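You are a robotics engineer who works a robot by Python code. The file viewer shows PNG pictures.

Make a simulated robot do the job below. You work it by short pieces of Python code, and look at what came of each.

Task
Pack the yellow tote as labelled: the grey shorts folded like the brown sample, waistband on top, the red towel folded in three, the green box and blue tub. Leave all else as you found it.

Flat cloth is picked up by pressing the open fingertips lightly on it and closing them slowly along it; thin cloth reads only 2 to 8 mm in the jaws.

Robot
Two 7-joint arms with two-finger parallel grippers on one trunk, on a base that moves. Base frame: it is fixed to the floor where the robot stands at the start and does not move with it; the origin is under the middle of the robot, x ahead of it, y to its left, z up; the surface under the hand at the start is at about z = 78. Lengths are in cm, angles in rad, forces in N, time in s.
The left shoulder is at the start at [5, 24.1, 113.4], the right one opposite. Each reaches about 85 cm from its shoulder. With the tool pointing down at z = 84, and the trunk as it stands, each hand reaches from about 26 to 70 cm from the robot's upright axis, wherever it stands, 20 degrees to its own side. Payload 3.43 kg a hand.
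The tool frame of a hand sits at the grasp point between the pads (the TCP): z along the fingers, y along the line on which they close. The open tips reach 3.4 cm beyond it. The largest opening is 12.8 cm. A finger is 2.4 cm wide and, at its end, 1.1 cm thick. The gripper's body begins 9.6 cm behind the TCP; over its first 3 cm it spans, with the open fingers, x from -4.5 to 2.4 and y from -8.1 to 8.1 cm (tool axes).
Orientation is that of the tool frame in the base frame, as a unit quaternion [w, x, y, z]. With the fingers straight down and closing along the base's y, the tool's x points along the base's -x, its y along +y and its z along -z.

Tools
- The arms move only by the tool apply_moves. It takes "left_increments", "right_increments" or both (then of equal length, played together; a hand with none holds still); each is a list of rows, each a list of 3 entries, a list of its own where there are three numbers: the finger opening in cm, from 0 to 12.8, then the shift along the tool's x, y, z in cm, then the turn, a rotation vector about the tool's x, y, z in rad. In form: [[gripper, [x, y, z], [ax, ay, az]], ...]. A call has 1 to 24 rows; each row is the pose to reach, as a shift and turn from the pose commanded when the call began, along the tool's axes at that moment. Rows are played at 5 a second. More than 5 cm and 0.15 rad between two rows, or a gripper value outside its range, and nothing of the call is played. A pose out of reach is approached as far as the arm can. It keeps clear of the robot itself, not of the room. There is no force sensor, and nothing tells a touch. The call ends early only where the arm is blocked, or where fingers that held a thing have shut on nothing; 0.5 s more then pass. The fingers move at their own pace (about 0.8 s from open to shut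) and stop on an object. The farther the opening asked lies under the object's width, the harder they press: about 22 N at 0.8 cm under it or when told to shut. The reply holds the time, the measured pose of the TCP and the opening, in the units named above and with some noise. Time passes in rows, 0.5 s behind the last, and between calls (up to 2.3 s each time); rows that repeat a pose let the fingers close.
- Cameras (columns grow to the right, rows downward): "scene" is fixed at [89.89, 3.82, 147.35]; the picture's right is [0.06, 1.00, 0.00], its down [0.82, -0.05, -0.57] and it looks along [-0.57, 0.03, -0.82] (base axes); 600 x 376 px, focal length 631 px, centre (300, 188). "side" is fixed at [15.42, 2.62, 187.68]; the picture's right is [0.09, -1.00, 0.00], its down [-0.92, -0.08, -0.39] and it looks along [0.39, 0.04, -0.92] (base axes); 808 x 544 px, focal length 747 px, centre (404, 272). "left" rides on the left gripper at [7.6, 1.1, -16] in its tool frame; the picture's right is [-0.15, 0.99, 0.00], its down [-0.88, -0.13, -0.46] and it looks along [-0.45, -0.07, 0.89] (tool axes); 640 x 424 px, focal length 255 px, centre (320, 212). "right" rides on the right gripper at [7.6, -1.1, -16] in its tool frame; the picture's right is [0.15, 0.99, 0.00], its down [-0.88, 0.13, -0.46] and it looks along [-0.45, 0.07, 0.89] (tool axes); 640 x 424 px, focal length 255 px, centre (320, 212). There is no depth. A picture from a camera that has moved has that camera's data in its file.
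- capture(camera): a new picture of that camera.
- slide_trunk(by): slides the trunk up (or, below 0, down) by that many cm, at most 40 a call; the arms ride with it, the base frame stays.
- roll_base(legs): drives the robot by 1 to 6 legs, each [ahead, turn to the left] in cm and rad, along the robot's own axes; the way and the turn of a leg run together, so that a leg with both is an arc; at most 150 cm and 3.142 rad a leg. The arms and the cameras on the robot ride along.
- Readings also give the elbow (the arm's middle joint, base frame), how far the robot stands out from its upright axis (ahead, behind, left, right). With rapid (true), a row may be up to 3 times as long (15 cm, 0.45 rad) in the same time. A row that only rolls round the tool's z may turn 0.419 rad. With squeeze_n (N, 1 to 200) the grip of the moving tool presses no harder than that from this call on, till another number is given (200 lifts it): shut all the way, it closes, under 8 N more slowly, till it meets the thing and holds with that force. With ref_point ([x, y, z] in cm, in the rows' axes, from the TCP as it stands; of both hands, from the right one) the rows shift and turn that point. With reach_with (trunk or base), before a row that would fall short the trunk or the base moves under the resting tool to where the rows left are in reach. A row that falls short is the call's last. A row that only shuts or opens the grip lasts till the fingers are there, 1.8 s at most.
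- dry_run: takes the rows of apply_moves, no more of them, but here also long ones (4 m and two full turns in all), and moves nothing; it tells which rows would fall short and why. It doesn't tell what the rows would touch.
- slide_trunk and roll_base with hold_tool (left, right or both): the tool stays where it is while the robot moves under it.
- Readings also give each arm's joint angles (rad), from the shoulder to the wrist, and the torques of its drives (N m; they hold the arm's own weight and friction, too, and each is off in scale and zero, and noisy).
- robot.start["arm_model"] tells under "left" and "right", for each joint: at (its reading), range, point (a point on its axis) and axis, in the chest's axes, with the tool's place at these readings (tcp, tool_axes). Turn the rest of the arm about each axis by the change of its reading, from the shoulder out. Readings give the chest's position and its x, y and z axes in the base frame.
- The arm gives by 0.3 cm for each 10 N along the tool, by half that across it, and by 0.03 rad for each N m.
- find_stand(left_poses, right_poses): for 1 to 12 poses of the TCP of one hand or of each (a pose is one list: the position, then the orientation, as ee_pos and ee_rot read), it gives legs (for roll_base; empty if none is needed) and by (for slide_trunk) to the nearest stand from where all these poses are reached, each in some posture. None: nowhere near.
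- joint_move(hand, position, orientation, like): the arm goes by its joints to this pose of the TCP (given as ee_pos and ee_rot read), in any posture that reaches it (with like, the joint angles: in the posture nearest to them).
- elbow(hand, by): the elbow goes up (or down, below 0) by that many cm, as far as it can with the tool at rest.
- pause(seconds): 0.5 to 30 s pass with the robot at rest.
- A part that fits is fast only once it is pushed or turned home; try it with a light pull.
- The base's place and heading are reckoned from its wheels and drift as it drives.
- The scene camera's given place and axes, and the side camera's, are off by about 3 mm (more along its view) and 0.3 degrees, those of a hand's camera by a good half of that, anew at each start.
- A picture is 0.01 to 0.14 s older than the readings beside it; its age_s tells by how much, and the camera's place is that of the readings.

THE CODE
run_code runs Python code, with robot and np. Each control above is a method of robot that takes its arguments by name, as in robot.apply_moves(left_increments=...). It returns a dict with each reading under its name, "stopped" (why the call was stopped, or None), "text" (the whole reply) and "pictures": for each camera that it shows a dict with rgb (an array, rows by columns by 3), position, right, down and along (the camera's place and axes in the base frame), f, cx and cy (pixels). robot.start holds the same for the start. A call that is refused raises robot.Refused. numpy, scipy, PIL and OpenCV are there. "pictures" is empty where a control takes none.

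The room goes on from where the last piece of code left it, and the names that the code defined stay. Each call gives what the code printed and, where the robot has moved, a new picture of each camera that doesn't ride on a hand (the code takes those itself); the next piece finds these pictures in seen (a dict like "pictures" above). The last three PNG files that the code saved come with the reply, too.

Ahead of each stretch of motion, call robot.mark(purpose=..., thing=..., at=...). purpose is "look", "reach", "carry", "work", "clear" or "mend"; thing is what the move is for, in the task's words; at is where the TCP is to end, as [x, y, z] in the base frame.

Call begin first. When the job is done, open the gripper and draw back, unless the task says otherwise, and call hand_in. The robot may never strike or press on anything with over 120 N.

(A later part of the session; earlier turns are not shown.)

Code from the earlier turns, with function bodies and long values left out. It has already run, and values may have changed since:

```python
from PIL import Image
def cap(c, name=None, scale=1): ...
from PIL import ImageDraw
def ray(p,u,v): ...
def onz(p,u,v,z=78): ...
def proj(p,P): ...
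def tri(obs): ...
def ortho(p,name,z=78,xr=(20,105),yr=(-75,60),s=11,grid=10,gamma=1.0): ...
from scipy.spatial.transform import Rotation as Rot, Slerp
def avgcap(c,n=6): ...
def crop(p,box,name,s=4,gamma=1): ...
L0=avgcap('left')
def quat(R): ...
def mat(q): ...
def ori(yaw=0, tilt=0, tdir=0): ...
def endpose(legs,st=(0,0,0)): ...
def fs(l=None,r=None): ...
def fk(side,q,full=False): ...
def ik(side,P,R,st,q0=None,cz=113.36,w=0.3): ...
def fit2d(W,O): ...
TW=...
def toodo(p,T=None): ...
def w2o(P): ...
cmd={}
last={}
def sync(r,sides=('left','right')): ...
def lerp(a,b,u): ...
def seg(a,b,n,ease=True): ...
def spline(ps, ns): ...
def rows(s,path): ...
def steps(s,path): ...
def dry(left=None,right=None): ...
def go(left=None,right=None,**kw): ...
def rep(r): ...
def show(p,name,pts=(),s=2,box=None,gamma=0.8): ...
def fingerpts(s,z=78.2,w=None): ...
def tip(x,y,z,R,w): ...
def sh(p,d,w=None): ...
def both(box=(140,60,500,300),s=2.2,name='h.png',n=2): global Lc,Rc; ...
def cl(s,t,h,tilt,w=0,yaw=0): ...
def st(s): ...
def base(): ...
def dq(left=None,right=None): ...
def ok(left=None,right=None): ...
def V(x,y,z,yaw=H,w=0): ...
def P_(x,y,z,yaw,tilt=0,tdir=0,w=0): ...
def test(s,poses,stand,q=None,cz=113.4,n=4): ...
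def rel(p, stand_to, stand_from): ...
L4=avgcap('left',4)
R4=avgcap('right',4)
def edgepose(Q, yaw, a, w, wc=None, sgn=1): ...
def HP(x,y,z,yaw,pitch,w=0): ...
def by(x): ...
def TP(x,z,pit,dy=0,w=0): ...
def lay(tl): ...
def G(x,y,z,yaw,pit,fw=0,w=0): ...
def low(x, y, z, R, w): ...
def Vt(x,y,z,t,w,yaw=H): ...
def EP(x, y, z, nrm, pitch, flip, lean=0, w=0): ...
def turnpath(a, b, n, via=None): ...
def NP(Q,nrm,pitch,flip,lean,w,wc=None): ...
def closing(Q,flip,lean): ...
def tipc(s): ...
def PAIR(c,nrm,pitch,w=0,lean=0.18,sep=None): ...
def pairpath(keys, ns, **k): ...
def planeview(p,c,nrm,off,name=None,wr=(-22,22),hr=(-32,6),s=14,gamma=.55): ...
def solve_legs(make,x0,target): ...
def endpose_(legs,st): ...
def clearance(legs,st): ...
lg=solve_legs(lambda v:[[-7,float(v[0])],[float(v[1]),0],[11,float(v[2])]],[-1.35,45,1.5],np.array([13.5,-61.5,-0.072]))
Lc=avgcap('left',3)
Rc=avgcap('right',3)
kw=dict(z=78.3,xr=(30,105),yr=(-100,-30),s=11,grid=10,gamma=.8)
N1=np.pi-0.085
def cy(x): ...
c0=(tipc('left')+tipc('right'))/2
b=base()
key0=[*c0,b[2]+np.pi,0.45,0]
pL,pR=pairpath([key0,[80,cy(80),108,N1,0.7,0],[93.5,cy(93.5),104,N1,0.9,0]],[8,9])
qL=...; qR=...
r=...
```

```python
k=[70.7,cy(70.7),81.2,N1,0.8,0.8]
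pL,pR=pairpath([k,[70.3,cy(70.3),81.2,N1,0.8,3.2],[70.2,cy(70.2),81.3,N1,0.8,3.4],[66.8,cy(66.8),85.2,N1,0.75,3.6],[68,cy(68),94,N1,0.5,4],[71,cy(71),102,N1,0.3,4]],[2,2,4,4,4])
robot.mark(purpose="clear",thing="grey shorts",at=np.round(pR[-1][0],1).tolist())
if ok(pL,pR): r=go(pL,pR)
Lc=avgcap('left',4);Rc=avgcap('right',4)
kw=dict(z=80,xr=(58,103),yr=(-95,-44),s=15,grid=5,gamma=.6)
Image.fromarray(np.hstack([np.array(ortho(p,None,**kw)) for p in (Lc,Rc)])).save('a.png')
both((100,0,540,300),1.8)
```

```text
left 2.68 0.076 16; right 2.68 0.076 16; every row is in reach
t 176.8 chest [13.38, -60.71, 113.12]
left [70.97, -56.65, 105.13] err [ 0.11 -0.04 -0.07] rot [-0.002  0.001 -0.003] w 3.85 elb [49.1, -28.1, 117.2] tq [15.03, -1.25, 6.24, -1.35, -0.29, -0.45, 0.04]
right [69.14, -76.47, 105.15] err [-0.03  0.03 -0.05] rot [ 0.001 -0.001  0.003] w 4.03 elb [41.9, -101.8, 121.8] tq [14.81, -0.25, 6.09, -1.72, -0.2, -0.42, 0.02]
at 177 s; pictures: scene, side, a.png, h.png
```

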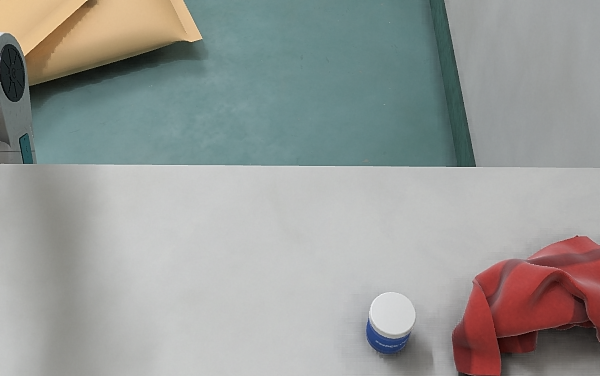

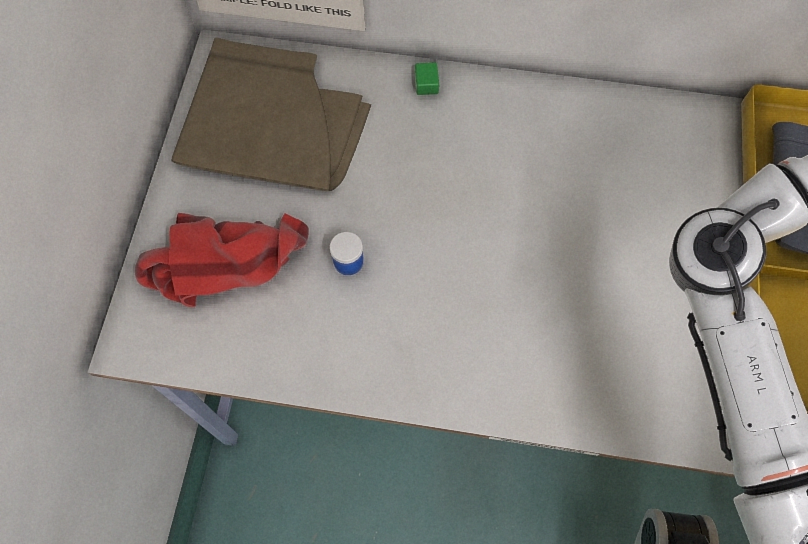

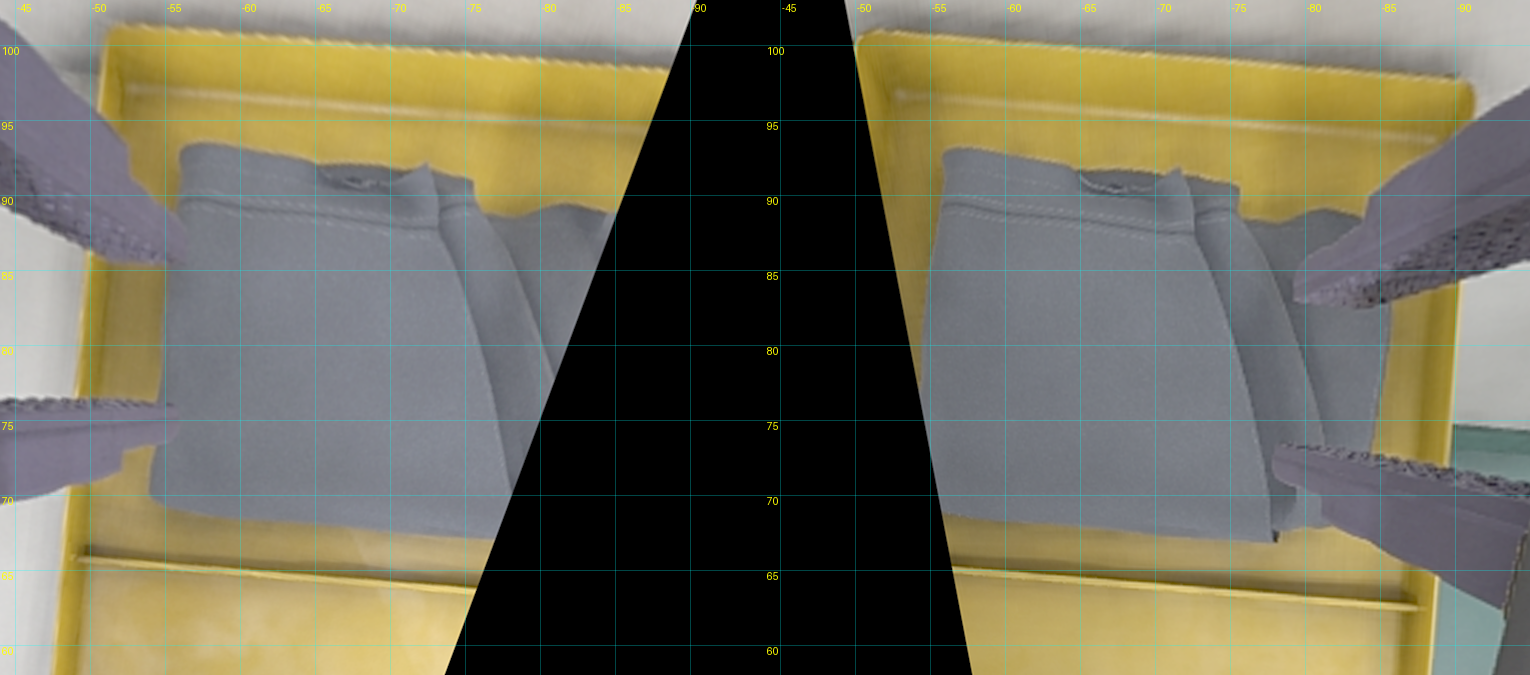

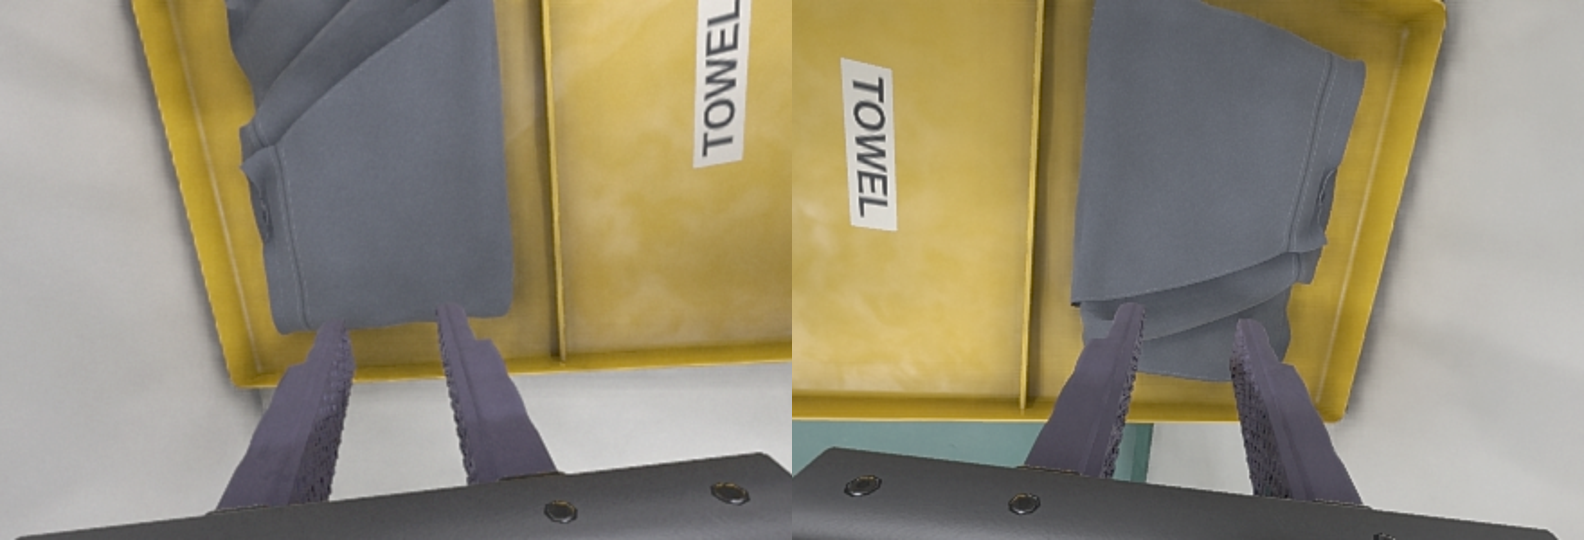

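```python
S5=avgcap('side',10);C5=avgcap('scene',10)
def grid(p,box,name,s,gamma=0.7,step=10):
    im=crop(p,box,name,s,gamma); d=ImageDraw.Draw(im,'RGBA')
    for u in range(-(-box[0]//step)*step,box[2],step): d.line([((u+.5-box[0])*s,0),((u+.5-box[0])*s,im.height)],fill=(0,255,255,50)); d.text(((u+.5-box[0])*s+2,0),str(u),fill=(0,0,255))
    for v in range(-(-box[1]//step)*step,box[3],step): d.line([(0,(v+.5-box[1])*s),(im.width,(v+.5-box[1])*s)],fill=(0,255,255,50)); d.text((0,(v+.5-box[1])*s+2),str(v),fill=(0,0,255))
    im.save(name)
grid(S5,(125,200,325,320),'a.png',7.5); grid(L4,(245,120,430,255),'b.png',8); grid(R4,(420,120,640,270),'c.png',7)
```

```text
at 177 s; pictures: a.png, b.png, c.png
```

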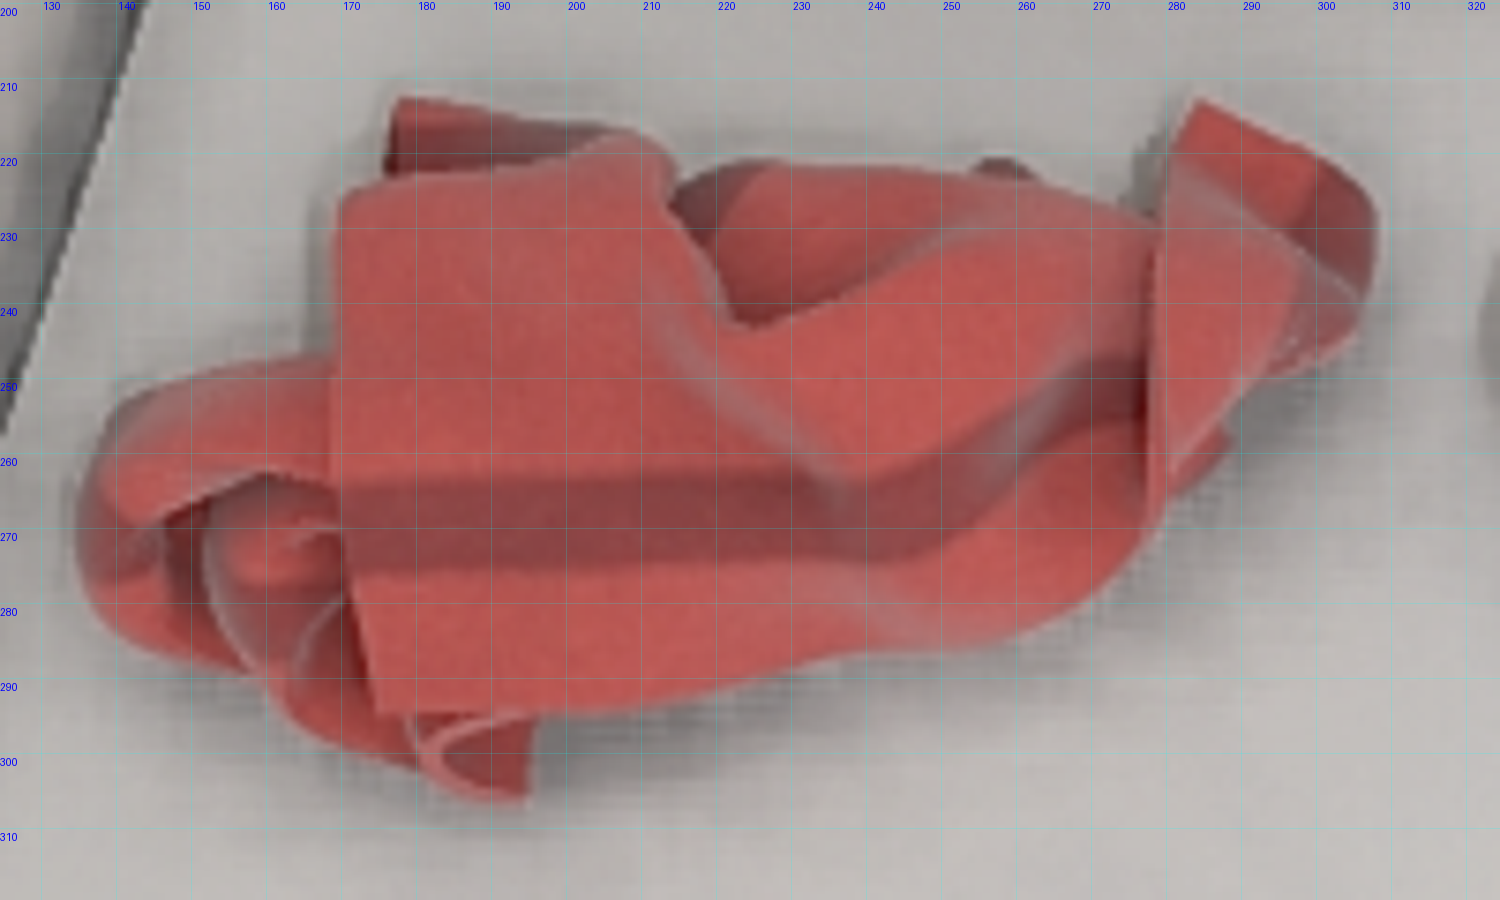

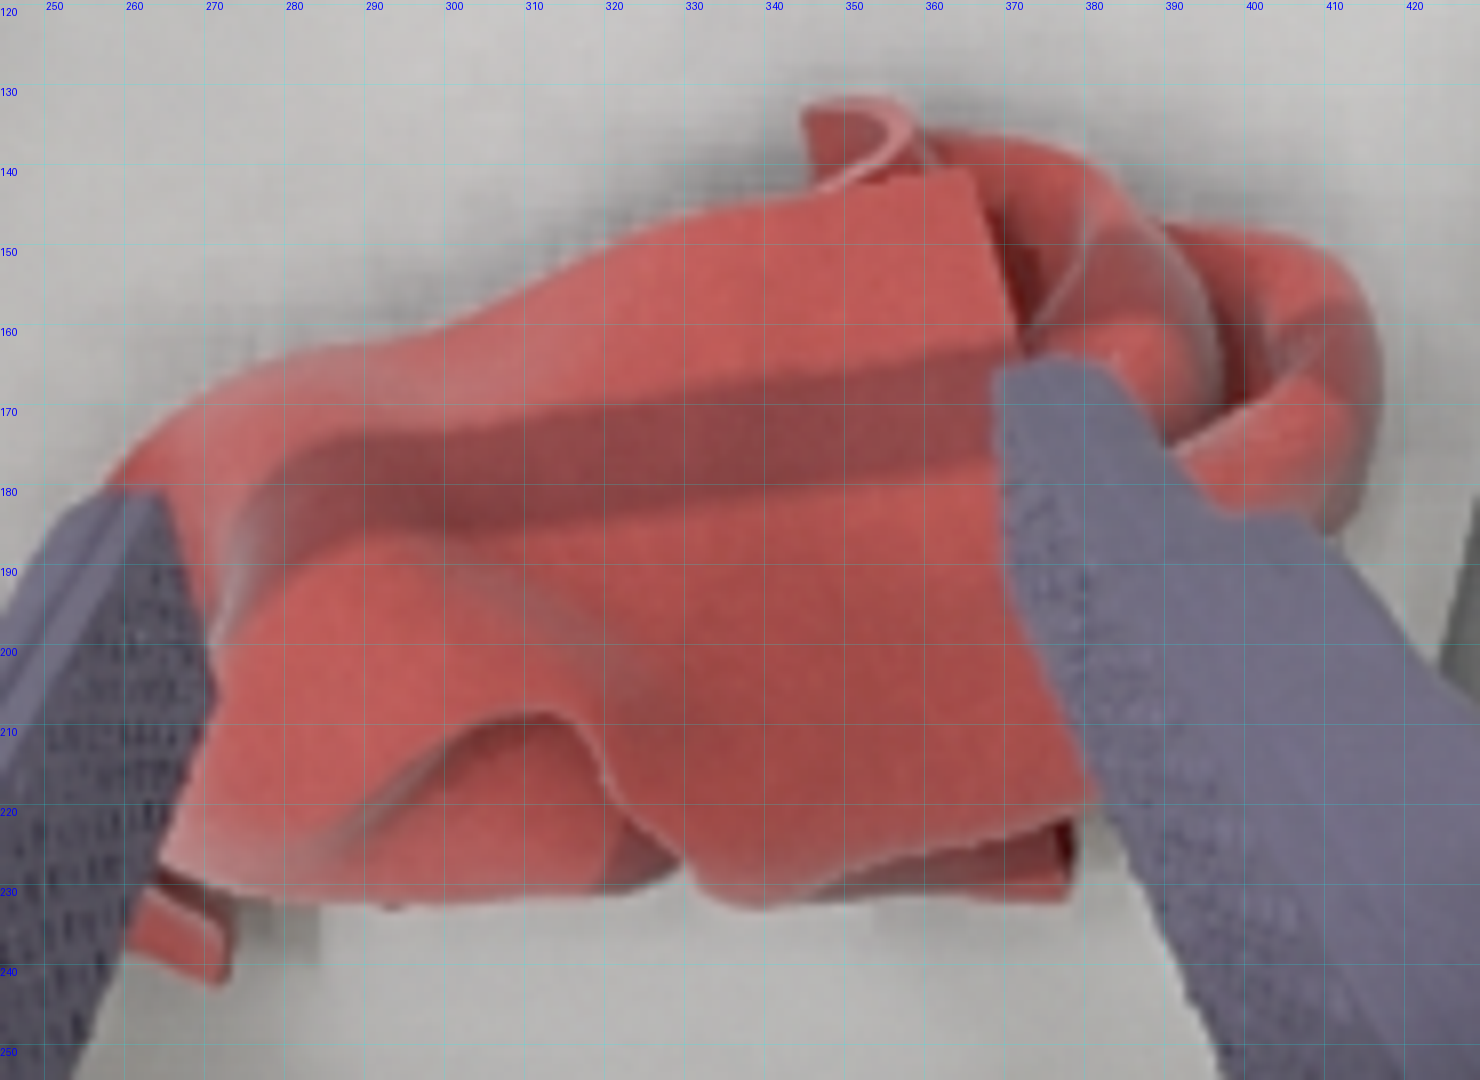

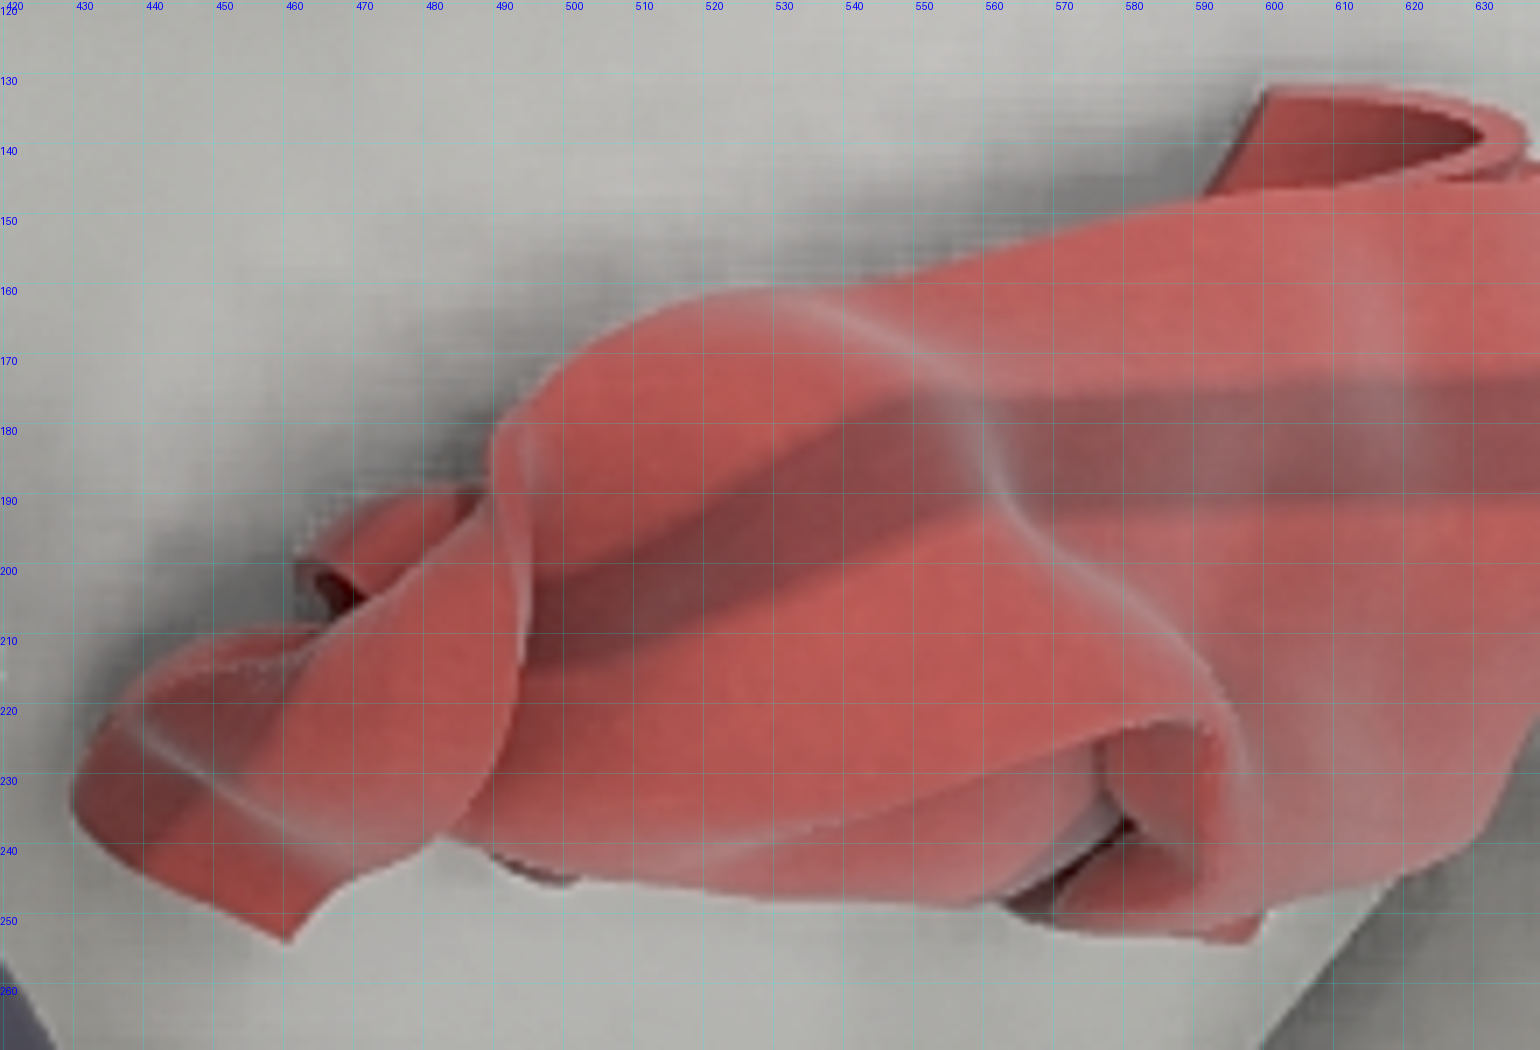

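```python
S5o=toodo(S5);C5o=toodo(C5)
print('A',tri([(S5o,174.7,294.7),(L4,365.3,140.7)]))
print('B',tri([(S5o,284.5,212.8),(L4,272,243),(R4,461,254.2)]))
print('A stripe',tri([(S5o,171.2,275.7),(L4,371,162.8)]))
print('B stripe',tri([(S5o,300.3,220.7),(R4,440,242.5)]))
print('B stripe2',tri([(S5o,307.7,227),(R4,430,235)]))
print('curl',tri([(S5o,194.7,306.7),(L4,344.8,132.5),(R4,601,132.5)]))
print('far left',tri([(S5o,178,212.7),(L4,377.7,232.3),(R4,597.7,254.3)]))
print('twist',tri([(S5o,278,268),(R4,490,181)]))
grid(C5,(440,225,600,376),'a.png',7); grid(L0,(310,135,555,285),'b.png',6)
kw=dict(z=80,xr=(46,76),yr=(16,52),s=20,grid=5,gamma=.7)
Image.fromarray(np.hstack([np.array(ortho(p,None,**kw)) for p in (S5o,L4)])).save('c.png')
```

```text
A (array([53.58099716, 39.71725636, 82.27845019]), [array([ 0.6, -0.6]), array([ 0.7, -0.9])])
B (array([69.37952269, 25.39966996, 80.85404844]), [array([ 0.9, -0.3]), array([ 0.4, -0.8]), array([0.8, 0.6])])
A stripe (array([55.87090917, 40.16265751, 84.26200654]), [array([ 0.5, -0.8]), array([ 0.6, -1.2])])
B stripe (array([69.09387781, 23.26148478, 78.69520482]), [array([-0.2,  0.5]), array([-0.2,  0.5])])
B stripe2 (array([68.53906699, 22.08304958, 77.71944838]), [array([-0.2,  0.4]), array([-0.1,  0.4])])
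curl (array([53.18255053, 37.49373422, 78.48632965]), [array([ 1.1, -0.3]), array([ 1. , -0.4]), array([ 0.6, -0.3])])
far left (array([67.53569989, 42.08959098, 81.89147195]), [array([ 0.8, -0.4]), array([ 0.6, -0.9]), array([0.5, 0.5])])
twist (array([59.07568075, 24.9683834 , 81.47589325]), [array([0.1, 2. ]), array([0.2, 2.7])])
at 177 s; pictures: a.png, b.png, c.png
```

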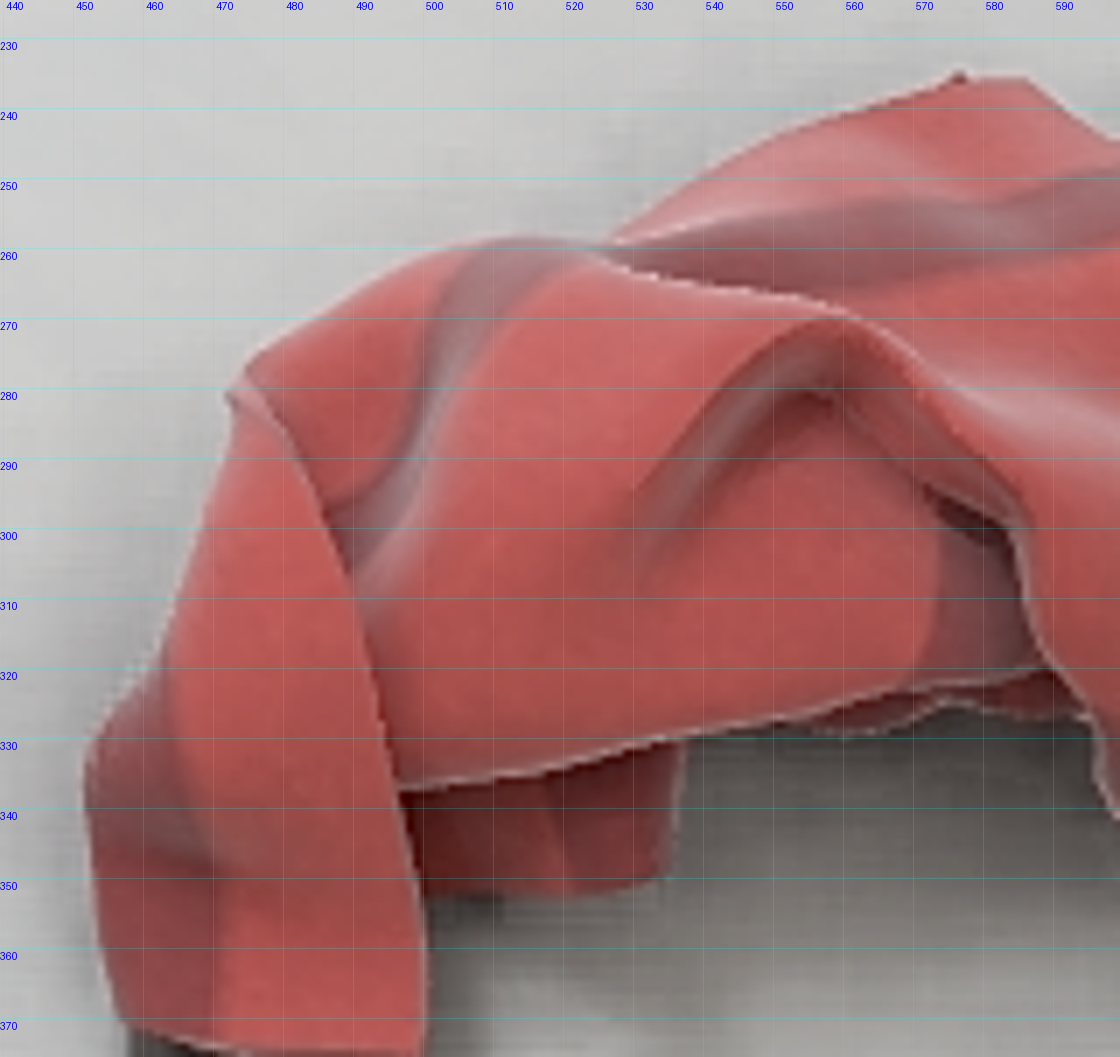

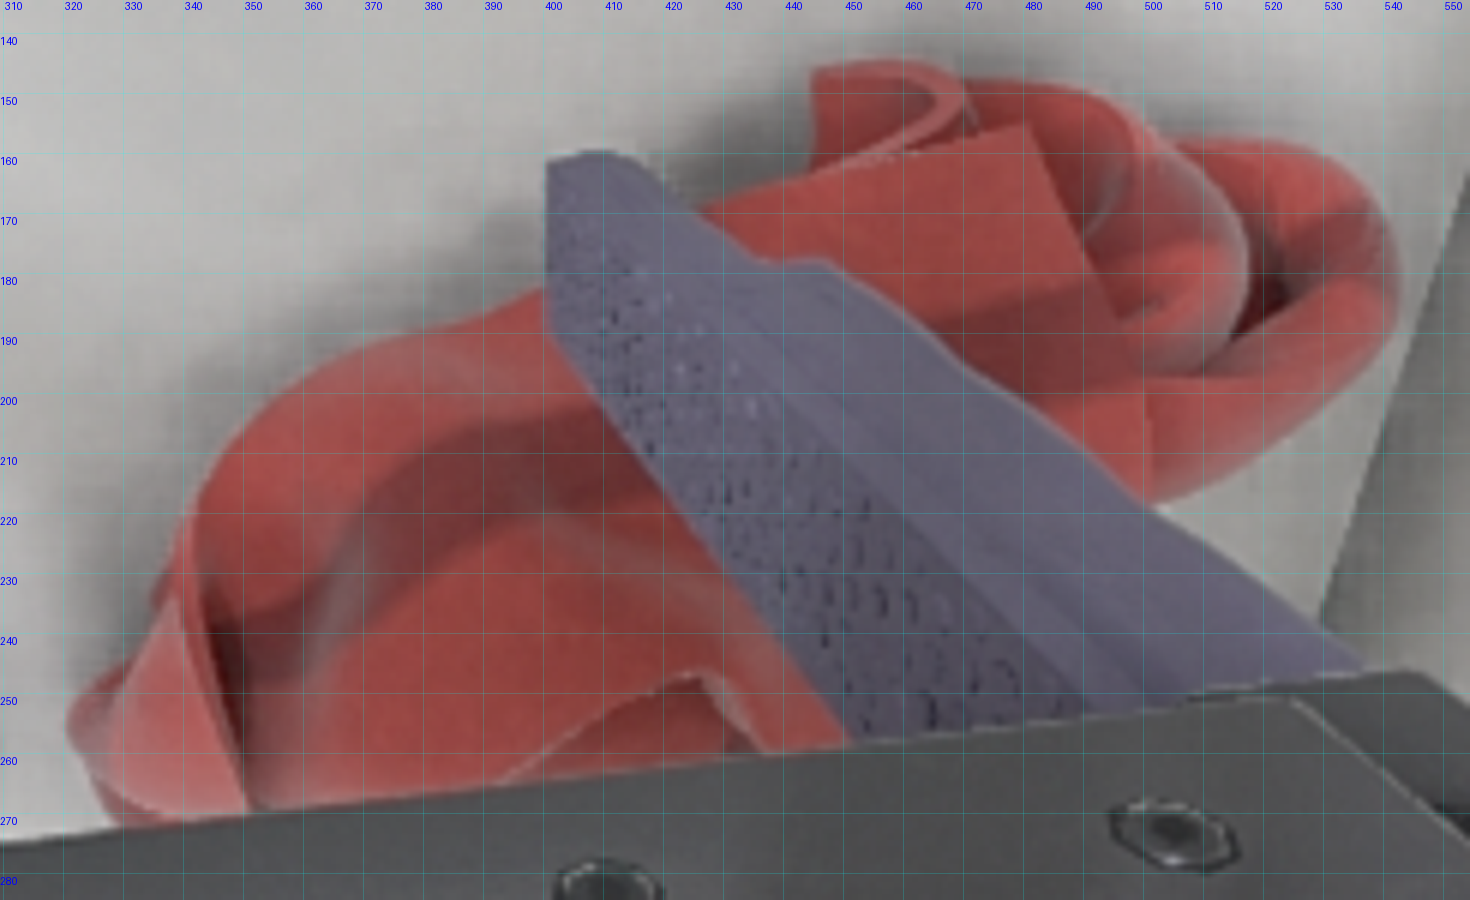

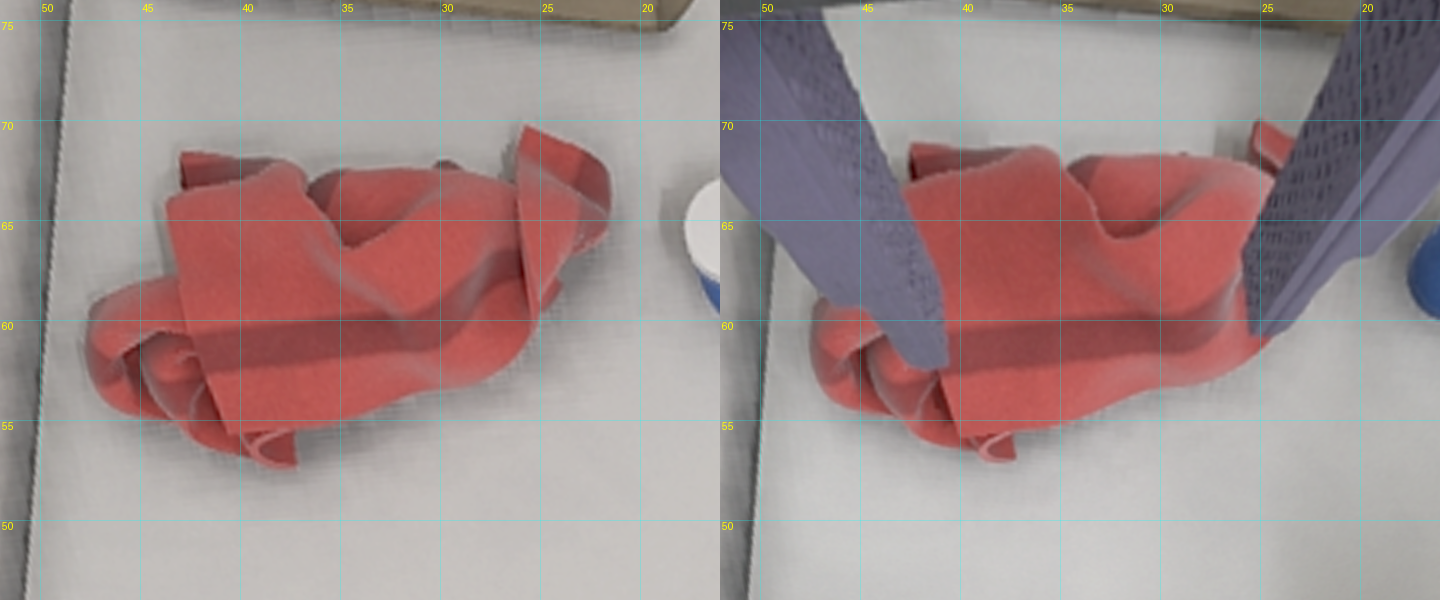

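```python
print([np.round(onz(C5o,u,v,0),1) for u,v in((430,0),(457,165))],[np.round(onz(S5o,u,v,0),1) for u,v in((207,402),(178,543))])
def GP(x,y,z,az,pitch,camside,lean=0,w=0):
    # fingers lean by pitch toward azimuth az, closing in that plane; camera on the left (+1) or right (-1) of az; lean turns the fingers toward the left of az
    R=ori(az-camside*np.pi/2,pitch,az); t=np.array([-np.sin(az),np.cos(az),0])
    R=Rot.from_rotvec(np.cross(R[:,2],t)*lean).as_matrix()@R
    return (np.array([x,y,z],float)-3.4*R[:,2],R,w)
print(np.round(GP(0,0,0,0,0,-1)[1],2))
gA=GP(56,38.5,82.5,0.1,1.05,-1,0,5); gB=P_(68.5,24.5,79,0.1,0.15,0.1,5)
for S in ((11,-6,0.8),(12,-4,0.7),(10,-6,0.9),(8,-4,0.9)):
    print(S,clearance([[0,0]],S))
    test('left',[GP(45,33,100,0.3,0.6,-1),sh(gA,[-4,0,2]),gA],S)
    q0=np.array(last['right_joint angles'])
    test('right',[P_(62,20,100,0.1,0.15,0.1),gB],S,q0)
```

```text
[array([-90.3,  61.1,   0. ]), array([-16.8,  55.4,   0. ])] [array([54.9, 55.3,  0. ]), array([21., 56.,  0.])]
[[-0. -1.  0.]
 [-1.  0.  0.]
 [ 0.  0. -1.]]
(11, -6, 0.8) 4.4
   [ 43.  32. 103.] [ 1.62  0.55 -1.33  1.96 -1.9   1.43 -0.66] 0.0 [  5.8  44.2 115.2]
   [49. 38. 86.] [ 1.08  0.69 -1.44  1.79 -2.66  0.56 -0.77] 0.0 [ -0.3  43.1 101.8]
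   [53. 38. 84.] [ 1.08  0.56 -1.46  1.61 -2.66  0.51 -0.78] 0.0 [  3.6  42.  100.7]
   [ 61.  20. 103.] [ 1.92  0.53 -1.67  1.43 -1.44  1.69 -1.56] 0.0 [ 60.  -10.1 122.6]
   [68. 24. 82.] [ 1.54  0.38 -1.8   1.05 -1.62  1.32 -1.75] 0.0 [ 59.3  -4.8 112.1]
(12, -4, 0.7) 3.8
   [ 43.  32. 103.] [ 1.62  0.67 -1.31  2.12 -1.9   1.5  -0.53] 0.0 [  8.4  47.6 115.1]
   [49. 38. 86.] [ 1.04  0.84 -1.45  1.96 -2.82  0.63 -0.58] 0.0 [  0.9  46.7 102.4]
   [53. 38. 84.] [ 1.04  0.71 -1.46  1.79 -2.83  0.6  -0.59] 0.0 [  4.7  45.8 101. ]
   [ 61.  20. 103.] [ 1.91  0.43 -1.65  1.42 -1.43  1.68 -1.57] 0.0 [ 59.5 -10.2 122.9]
   [68. 24. 82.] [ 1.54  0.28 -1.8   1.03 -1.62  1.32 -1.76] 0.0 [ 58.8  -4.7 112. ]
(10, -6, 0.9) 5.3
   [ 43.  32. 103.] [ 1.63  0.39 -1.35  1.83 -1.9   1.39 -0.73] 0.0 [  4.5  42.1 115.5]
   [49. 38. 86.] [ 1.13  0.52 -1.47  1.65 -2.56  0.53 -0.87] 0.0 [ -0.7  41.2 101.5]
   [53. 38. 84.] [ 1.13  0.38 -1.5   1.45 -2.55  0.47 -0.9 ] 0.0 [  3.3  39.8 100.8]
   [ 61.  20. 103.] [ 1.94  0.69 -1.68  1.53 -1.45  1.71 -1.53] 0.0 [ 60.9 -10.  122.2]
   [68. 24. 82.] [ 1.56  0.56 -1.81  1.17 -1.64  1.31 -1.7 ] 0.0 [ 60.6  -4.9 112.5]
(8, -4, 0.9) 7.4
   [ 43.  32. 103.] [ 1.64  0.31 -1.37  1.78 -1.92  1.39 -0.69] 0.0 [  4.9  43.1 115.9]
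   [49. 38. 86.] [ 1.14  0.44 -1.5   1.62 -2.62  0.56 -0.8 ] 0.0 [ -0.4  42.7 101.5]
   [53. 38. 84.] [ 1.14  0.31 -1.52  1.42 -2.6   0.49 -0.82] 0.0 [  3.4  41.  100.9]
   [ 61.  20. 103.] [ 1.94  0.76 -1.69  1.54 -1.46  1.72 -1.58] 0.0 [ 59.5 -10.  121.8]
   [68. 24. 82.] [ 1.56  0.62 -1.81  1.19 -1.64  1.31 -1.74] 0.0 [ 59.3  -4.7 112.6]
at 177 s; pictures: none, as the robot has not moved
```

```python
import inspect
S=avgcap('scene',4); C=avgcap('side',4)
from PIL import Image
Image.fromarray(S['rgb'].astype(np.uint8)).resize((1200,752),Image.LANCZOS).save('s.png')
Image.fromarray(C['rgb'].astype(np.uint8)).resize((1212,816),Image.LANCZOS).save('c.png')
print(TW)
print(last['text'])
```

```text
(array([[ 0.99994002,  0.01095247,  0.        ],
       [-0.01095247,  0.99994002, -0.        ],
       [-0.        ,  0.        ,  1.        ]]), array([ 0.02666957, -0.4938013 ,  0.        ]))
t: 176.8
left_ee_pos: [70.97, -56.65, 105.13]
left_ee_rot: [0.034, -0.655, 0.735, -0.17]
left_width: 3.85
left_joint angles: [1.691, 0.398, -1.292, 1.389, -1.656, 1.59, -0.646]
left_joint torques: [15.03, -1.25, 6.24, -1.35, -0.29, -0.45, 0.04]
left_elbow: [49.1, -28.1, 117.2]
right_ee_pos: [69.14, -76.47, 105.15]
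right_ee_rot: [0.049, 0.715, 0.677, 0.167]
right_width: 4.03
right_joint angles: [1.901, 0.59, -1.602, 1.51, -1.445, 1.419, -0.628]
right_joint torques: [14.81, -0.25, 6.09, -1.72, -0.2, -0.42, 0.02]
right_elbow: [41.9, -101.8, 121.8]
left joints allow a turn about the tool's z of: [2.269, -3.665]
right joints allow a turn about the tool's z of: [3.665, -2.269]
trunk travel left (down, up): [-30.4, 9.7]
robot x, y, heading: [13.4, -60.53, -0.051]
stands out: [61.0, 28.0, 41.0, 46.0]
chest position: [13.38, -60.71, 113.12]
chest axes: [[0.9988, -0.0489, -0.0001], [0.0489, 0.9988, 0.0001], [0.0001, -0.0001, 1.0]]
at 177 s; pictures: s.png, c.png
```

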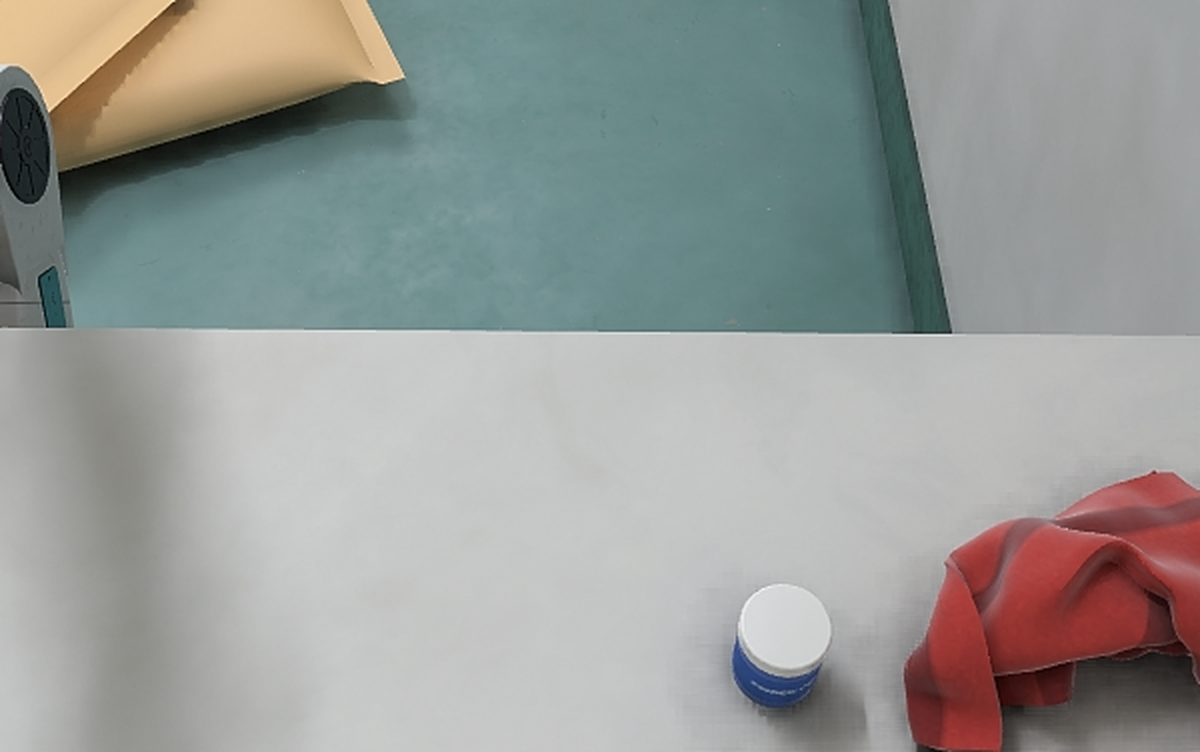

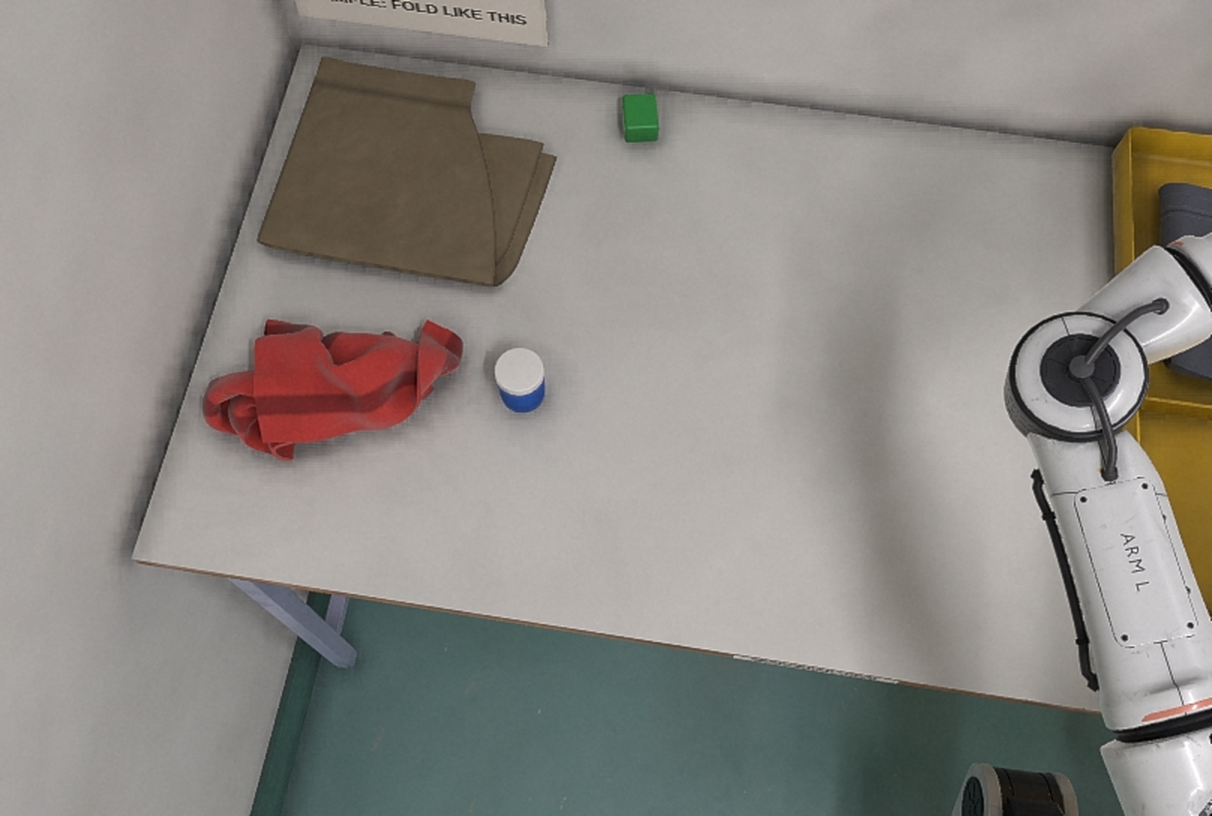

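```python
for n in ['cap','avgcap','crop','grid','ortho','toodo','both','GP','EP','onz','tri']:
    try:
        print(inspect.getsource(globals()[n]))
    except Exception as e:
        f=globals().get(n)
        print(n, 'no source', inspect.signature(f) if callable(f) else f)
C=avgcap('side',10)
crop(C,(120,195,330,320),'c.png',6,0.7)
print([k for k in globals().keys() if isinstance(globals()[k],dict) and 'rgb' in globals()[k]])
```

```text
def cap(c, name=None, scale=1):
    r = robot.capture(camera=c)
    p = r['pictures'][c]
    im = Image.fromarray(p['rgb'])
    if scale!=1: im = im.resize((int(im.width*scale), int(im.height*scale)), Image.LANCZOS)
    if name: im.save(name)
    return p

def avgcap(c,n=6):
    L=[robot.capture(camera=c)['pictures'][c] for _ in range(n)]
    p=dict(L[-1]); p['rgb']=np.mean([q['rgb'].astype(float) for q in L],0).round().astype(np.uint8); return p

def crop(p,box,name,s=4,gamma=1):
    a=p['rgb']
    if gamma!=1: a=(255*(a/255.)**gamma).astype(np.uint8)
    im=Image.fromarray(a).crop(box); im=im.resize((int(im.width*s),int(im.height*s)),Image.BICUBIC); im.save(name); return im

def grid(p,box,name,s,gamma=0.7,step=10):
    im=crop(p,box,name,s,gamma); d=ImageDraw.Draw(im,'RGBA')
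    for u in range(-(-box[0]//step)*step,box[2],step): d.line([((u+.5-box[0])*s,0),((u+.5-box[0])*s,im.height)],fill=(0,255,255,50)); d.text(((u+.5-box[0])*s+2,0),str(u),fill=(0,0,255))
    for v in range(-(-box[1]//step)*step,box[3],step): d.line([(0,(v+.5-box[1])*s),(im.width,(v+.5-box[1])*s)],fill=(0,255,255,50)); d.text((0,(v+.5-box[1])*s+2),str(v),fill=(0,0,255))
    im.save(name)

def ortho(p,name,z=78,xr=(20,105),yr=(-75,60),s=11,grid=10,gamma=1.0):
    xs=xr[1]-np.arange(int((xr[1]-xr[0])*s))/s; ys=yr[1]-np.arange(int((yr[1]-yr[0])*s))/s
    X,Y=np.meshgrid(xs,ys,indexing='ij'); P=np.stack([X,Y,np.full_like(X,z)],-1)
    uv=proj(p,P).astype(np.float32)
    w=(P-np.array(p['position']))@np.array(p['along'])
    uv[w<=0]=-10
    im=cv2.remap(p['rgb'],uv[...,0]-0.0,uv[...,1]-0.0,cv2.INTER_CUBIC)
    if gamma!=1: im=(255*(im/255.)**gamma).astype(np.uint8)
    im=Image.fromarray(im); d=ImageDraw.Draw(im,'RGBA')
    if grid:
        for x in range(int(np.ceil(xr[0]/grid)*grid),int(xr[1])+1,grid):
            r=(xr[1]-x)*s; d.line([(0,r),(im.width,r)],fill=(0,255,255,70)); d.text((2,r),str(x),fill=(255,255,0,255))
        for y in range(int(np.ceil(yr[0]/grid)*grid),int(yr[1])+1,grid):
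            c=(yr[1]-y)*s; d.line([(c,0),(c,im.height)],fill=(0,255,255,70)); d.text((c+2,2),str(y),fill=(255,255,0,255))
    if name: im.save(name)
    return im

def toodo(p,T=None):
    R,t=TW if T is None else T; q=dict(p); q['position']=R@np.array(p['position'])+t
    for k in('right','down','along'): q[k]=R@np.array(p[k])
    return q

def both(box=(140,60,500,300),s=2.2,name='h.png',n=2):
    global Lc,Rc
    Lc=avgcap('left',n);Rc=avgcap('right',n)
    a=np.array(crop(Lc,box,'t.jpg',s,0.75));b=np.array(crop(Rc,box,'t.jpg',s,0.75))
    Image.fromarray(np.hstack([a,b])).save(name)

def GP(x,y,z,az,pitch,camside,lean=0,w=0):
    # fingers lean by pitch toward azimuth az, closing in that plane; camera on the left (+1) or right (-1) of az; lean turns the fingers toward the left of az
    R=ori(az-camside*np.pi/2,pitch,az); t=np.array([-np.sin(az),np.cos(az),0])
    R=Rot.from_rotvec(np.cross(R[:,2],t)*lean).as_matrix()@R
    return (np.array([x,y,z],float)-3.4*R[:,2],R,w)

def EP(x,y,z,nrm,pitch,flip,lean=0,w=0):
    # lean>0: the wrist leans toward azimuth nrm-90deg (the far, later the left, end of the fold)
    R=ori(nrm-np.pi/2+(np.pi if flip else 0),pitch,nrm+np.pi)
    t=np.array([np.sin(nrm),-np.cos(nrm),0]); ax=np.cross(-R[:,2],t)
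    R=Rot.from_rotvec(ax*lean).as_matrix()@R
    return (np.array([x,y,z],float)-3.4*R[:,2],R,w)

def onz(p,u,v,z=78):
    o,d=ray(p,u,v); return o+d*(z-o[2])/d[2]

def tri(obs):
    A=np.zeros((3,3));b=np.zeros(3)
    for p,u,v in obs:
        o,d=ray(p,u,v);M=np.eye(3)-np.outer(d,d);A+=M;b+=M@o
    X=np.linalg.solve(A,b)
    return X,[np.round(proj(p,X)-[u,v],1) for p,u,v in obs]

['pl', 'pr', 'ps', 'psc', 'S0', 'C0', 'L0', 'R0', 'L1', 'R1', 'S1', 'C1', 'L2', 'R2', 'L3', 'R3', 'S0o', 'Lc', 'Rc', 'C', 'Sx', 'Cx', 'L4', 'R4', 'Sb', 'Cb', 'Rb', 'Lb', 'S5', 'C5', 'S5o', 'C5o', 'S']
at 177 s; pictures: c.png
```

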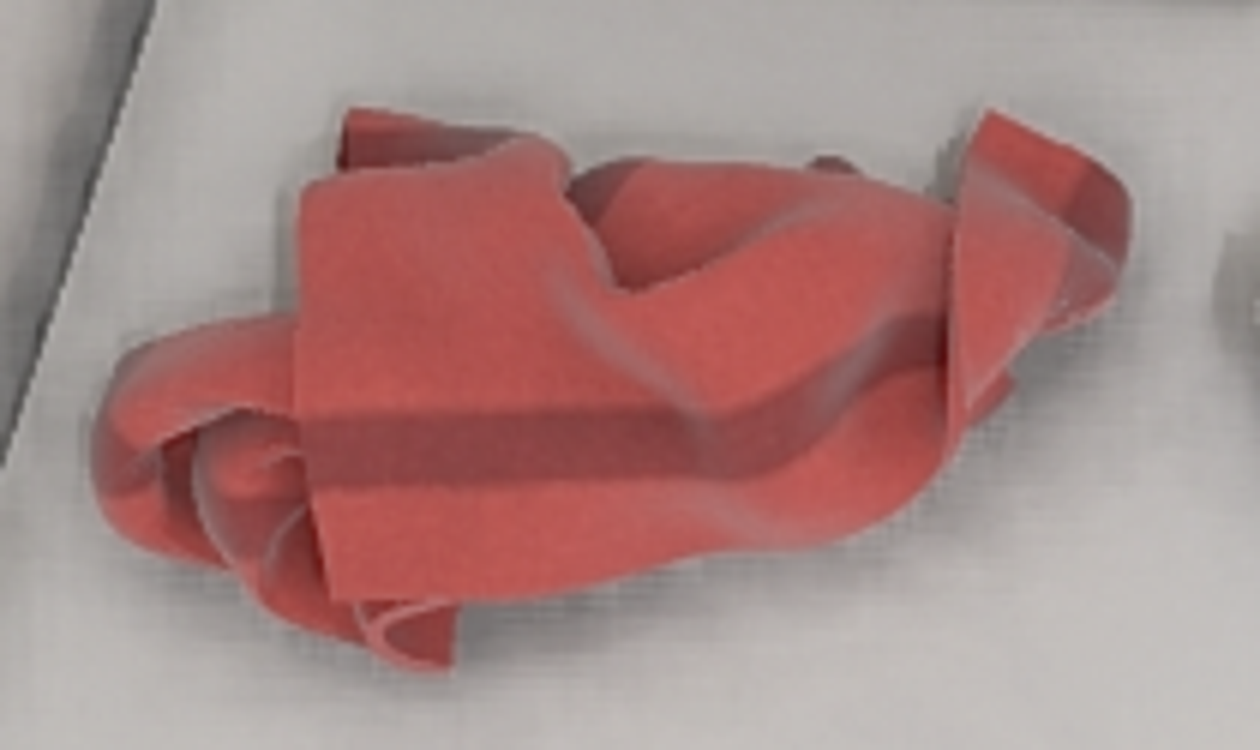

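```python
b=base(); print(b)
ST=np.array([10.5,-6.5,0.85])
legs=solve_legs(lambda v:[[-7,v[0]],[v[1],0],[20,v[2]]],[1.7,42,-0.8],ST)
print(np.round(legs,2),clearance(legs,b),[endpose(legs[:i+1],b) for i in range(3)])
Lpre=GP(44.5,36.0,87.5,0.1,1.05,-1,0,5)
Lg=GP(56,38.0,82.5,0.1,1.05,-1,0,5)
Rpre=P_(64,22.5,95,0.1,0.25,0.3,5)
Rg=P_(68.3,24.9,79,0.1,0.1,0.3,5)
Ln=rel(Lpre,ST,b);Rn=rel(Rpre,ST,b)
print(Ln[0],Rn[0])
ql=test('left',[cmd['left'],Ln],b); qr=test('right',[cmd['right'],Rn],b)
ql=test('left',[Lpre,Lg],ST,ql); qr=test('right',[Rpre,Rg],ST,qr)
# hanging pose
for z,cz,pit in((120,113.4,0.6),(136,122.5,0.9),(140,122.5,1.0)):
    c=np.r_[ST[:2]+60*np.array([np.cos(ST[2]),np.sin(ST[2])]),z]
    a,bb=PAIR(c,ST[2]+np.pi,pit,0,0.1,25)
    print(z); ql2=test('left',[Lg,a],ST,ql,cz); qr2=test('right',[Rg,bb],ST,qr,cz)
# max y of hands on the way
m=[]
for i,(a,t) in enumerate(legs):
    for u in np.linspace(0,1,12):
        st=endpose_(legs[:i]+[[a*u,t*u]],b)
        m.append([rel(Lpre,ST,st)[0][1],rel(Rpre,ST,st)[0][1]])
print(np.max(m,0))
```

```text
(13.38, -60.71, np.float64(-0.048919689285478685))
[[-7.    1.73]
 [40.42  0.  ]
 [20.   -0.83]] 0.7 [array([  9.164, -65.198,   1.682]), array([  4.671, -25.033,   1.682]), array([10.5 , -6.5 ,  0.85])]
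[ 65.74929381 -58.7524605   89.19174156] [ 68.68361712 -84.05660687  98.29430223]
   [ 71. -57. 105.] [ 1.69  0.4  -1.29  1.4  -1.66  1.59 -0.64] 0.0 [ 49.  -28.  117.4]
   [ 66. -59.  89.] [ 1.07  0.83 -1.42  2.05 -2.65  0.64 -0.76] 0.0 [ 40.3 -16.2 102.9]
   [ 69. -77. 105.] [ 1.9   0.59 -1.6   1.51 -1.45  1.42 -0.62] 0.0 [  41.9 -101.8  122. ]
   [ 69. -84.  98.] [ 1.86  0.58 -1.75  1.49 -1.58  1.54 -1.5 ] 0.0 [  42.3 -101.8  120.7]
   [42. 36. 89.] [ 1.07  0.83 -1.42  2.05 -2.65  0.64 -0.76] 0.0 [ -7.6  42.2 102.9]
   [53. 38. 84.] [ 1.1   0.47 -1.48  1.53 -2.61  0.49 -0.84] 0.0 [  3.4  40.5 100.7]
   [63. 22. 98.] [ 1.86  0.58 -1.75  1.49 -1.58  1.54 -1.5 ] 0.0 [ 60.7  -9.4 120.7]
   [68. 25. 82.] [ 1.54  0.45 -1.79  1.03 -1.57  1.31 -1.79] 0.0 [ 59.6  -4.7 112.1]
120
   [53. 38. 84.] [ 1.1   0.47 -1.48  1.53 -2.61  0.49 -0.84] 0.0 [  3.4  40.5 100.7]
   [ 39.  46. 123.] [ 1.95  0.44 -1.17  1.36 -1.77  1.75 -0.71] 0.0 [  4.5  40.7 124.7]
   [68. 25. 82.] [ 1.54  0.45 -1.79  1.03 -1.57  1.31 -1.79] 0.0 [ 59.6  -4.7 112.1]
   [ 58.  29. 123.] [ 2.17  0.49 -1.52  1.36 -1.52  1.54 -0.7 ] 0.0 [ 56.9  -9.5 129.4]
136
   [53. 38. 84.] [ 0.92  0.38 -1.45  1.31 -2.76  0.32 -0.85] 0.0 [  4.   37.3 104.9]
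   [ 39.  45. 138.] [ 1.91  0.47 -1.    1.55 -2.03  1.74 -0.68] 0.0 [  3.8  41.3 132.9]
   [68. 25. 82.] [ 1.38  0.37 -1.82  0.87 -1.6   1.16 -1.84] 0.0 [ 58.   -3.  116.3]
   [ 58.  28. 138.] [ 2.2   0.56 -1.44  1.55 -1.74  1.47 -0.6 ] 0.0 [ 57.5 -12.1 138.9]
140
   [53. 38. 84.] [ 0.92  0.38 -1.45  1.31 -2.76  0.32 -0.85] 0.0 [  4.   37.3 104.9]
   [ 39.  45. 142.] [ 1.94  0.45 -0.97  1.55 -2.08  1.73 -0.71] 0.0 [  3.9  40.9 133.9]
   [68. 25. 82.] [ 1.38  0.37 -1.82  0.87 -1.6   1.16 -1.84] 0.0 [ 58.   -3.  116.3]
   [ 58.  28. 142.] [ 2.24  0.56 -1.41  1.55 -1.79  1.46 -0.6 ] 0.0 [ 57.  -12.4 139.7]
[37.14383782 34.10905972]
at 177 s; pictures: none, as the robot has not moved
```

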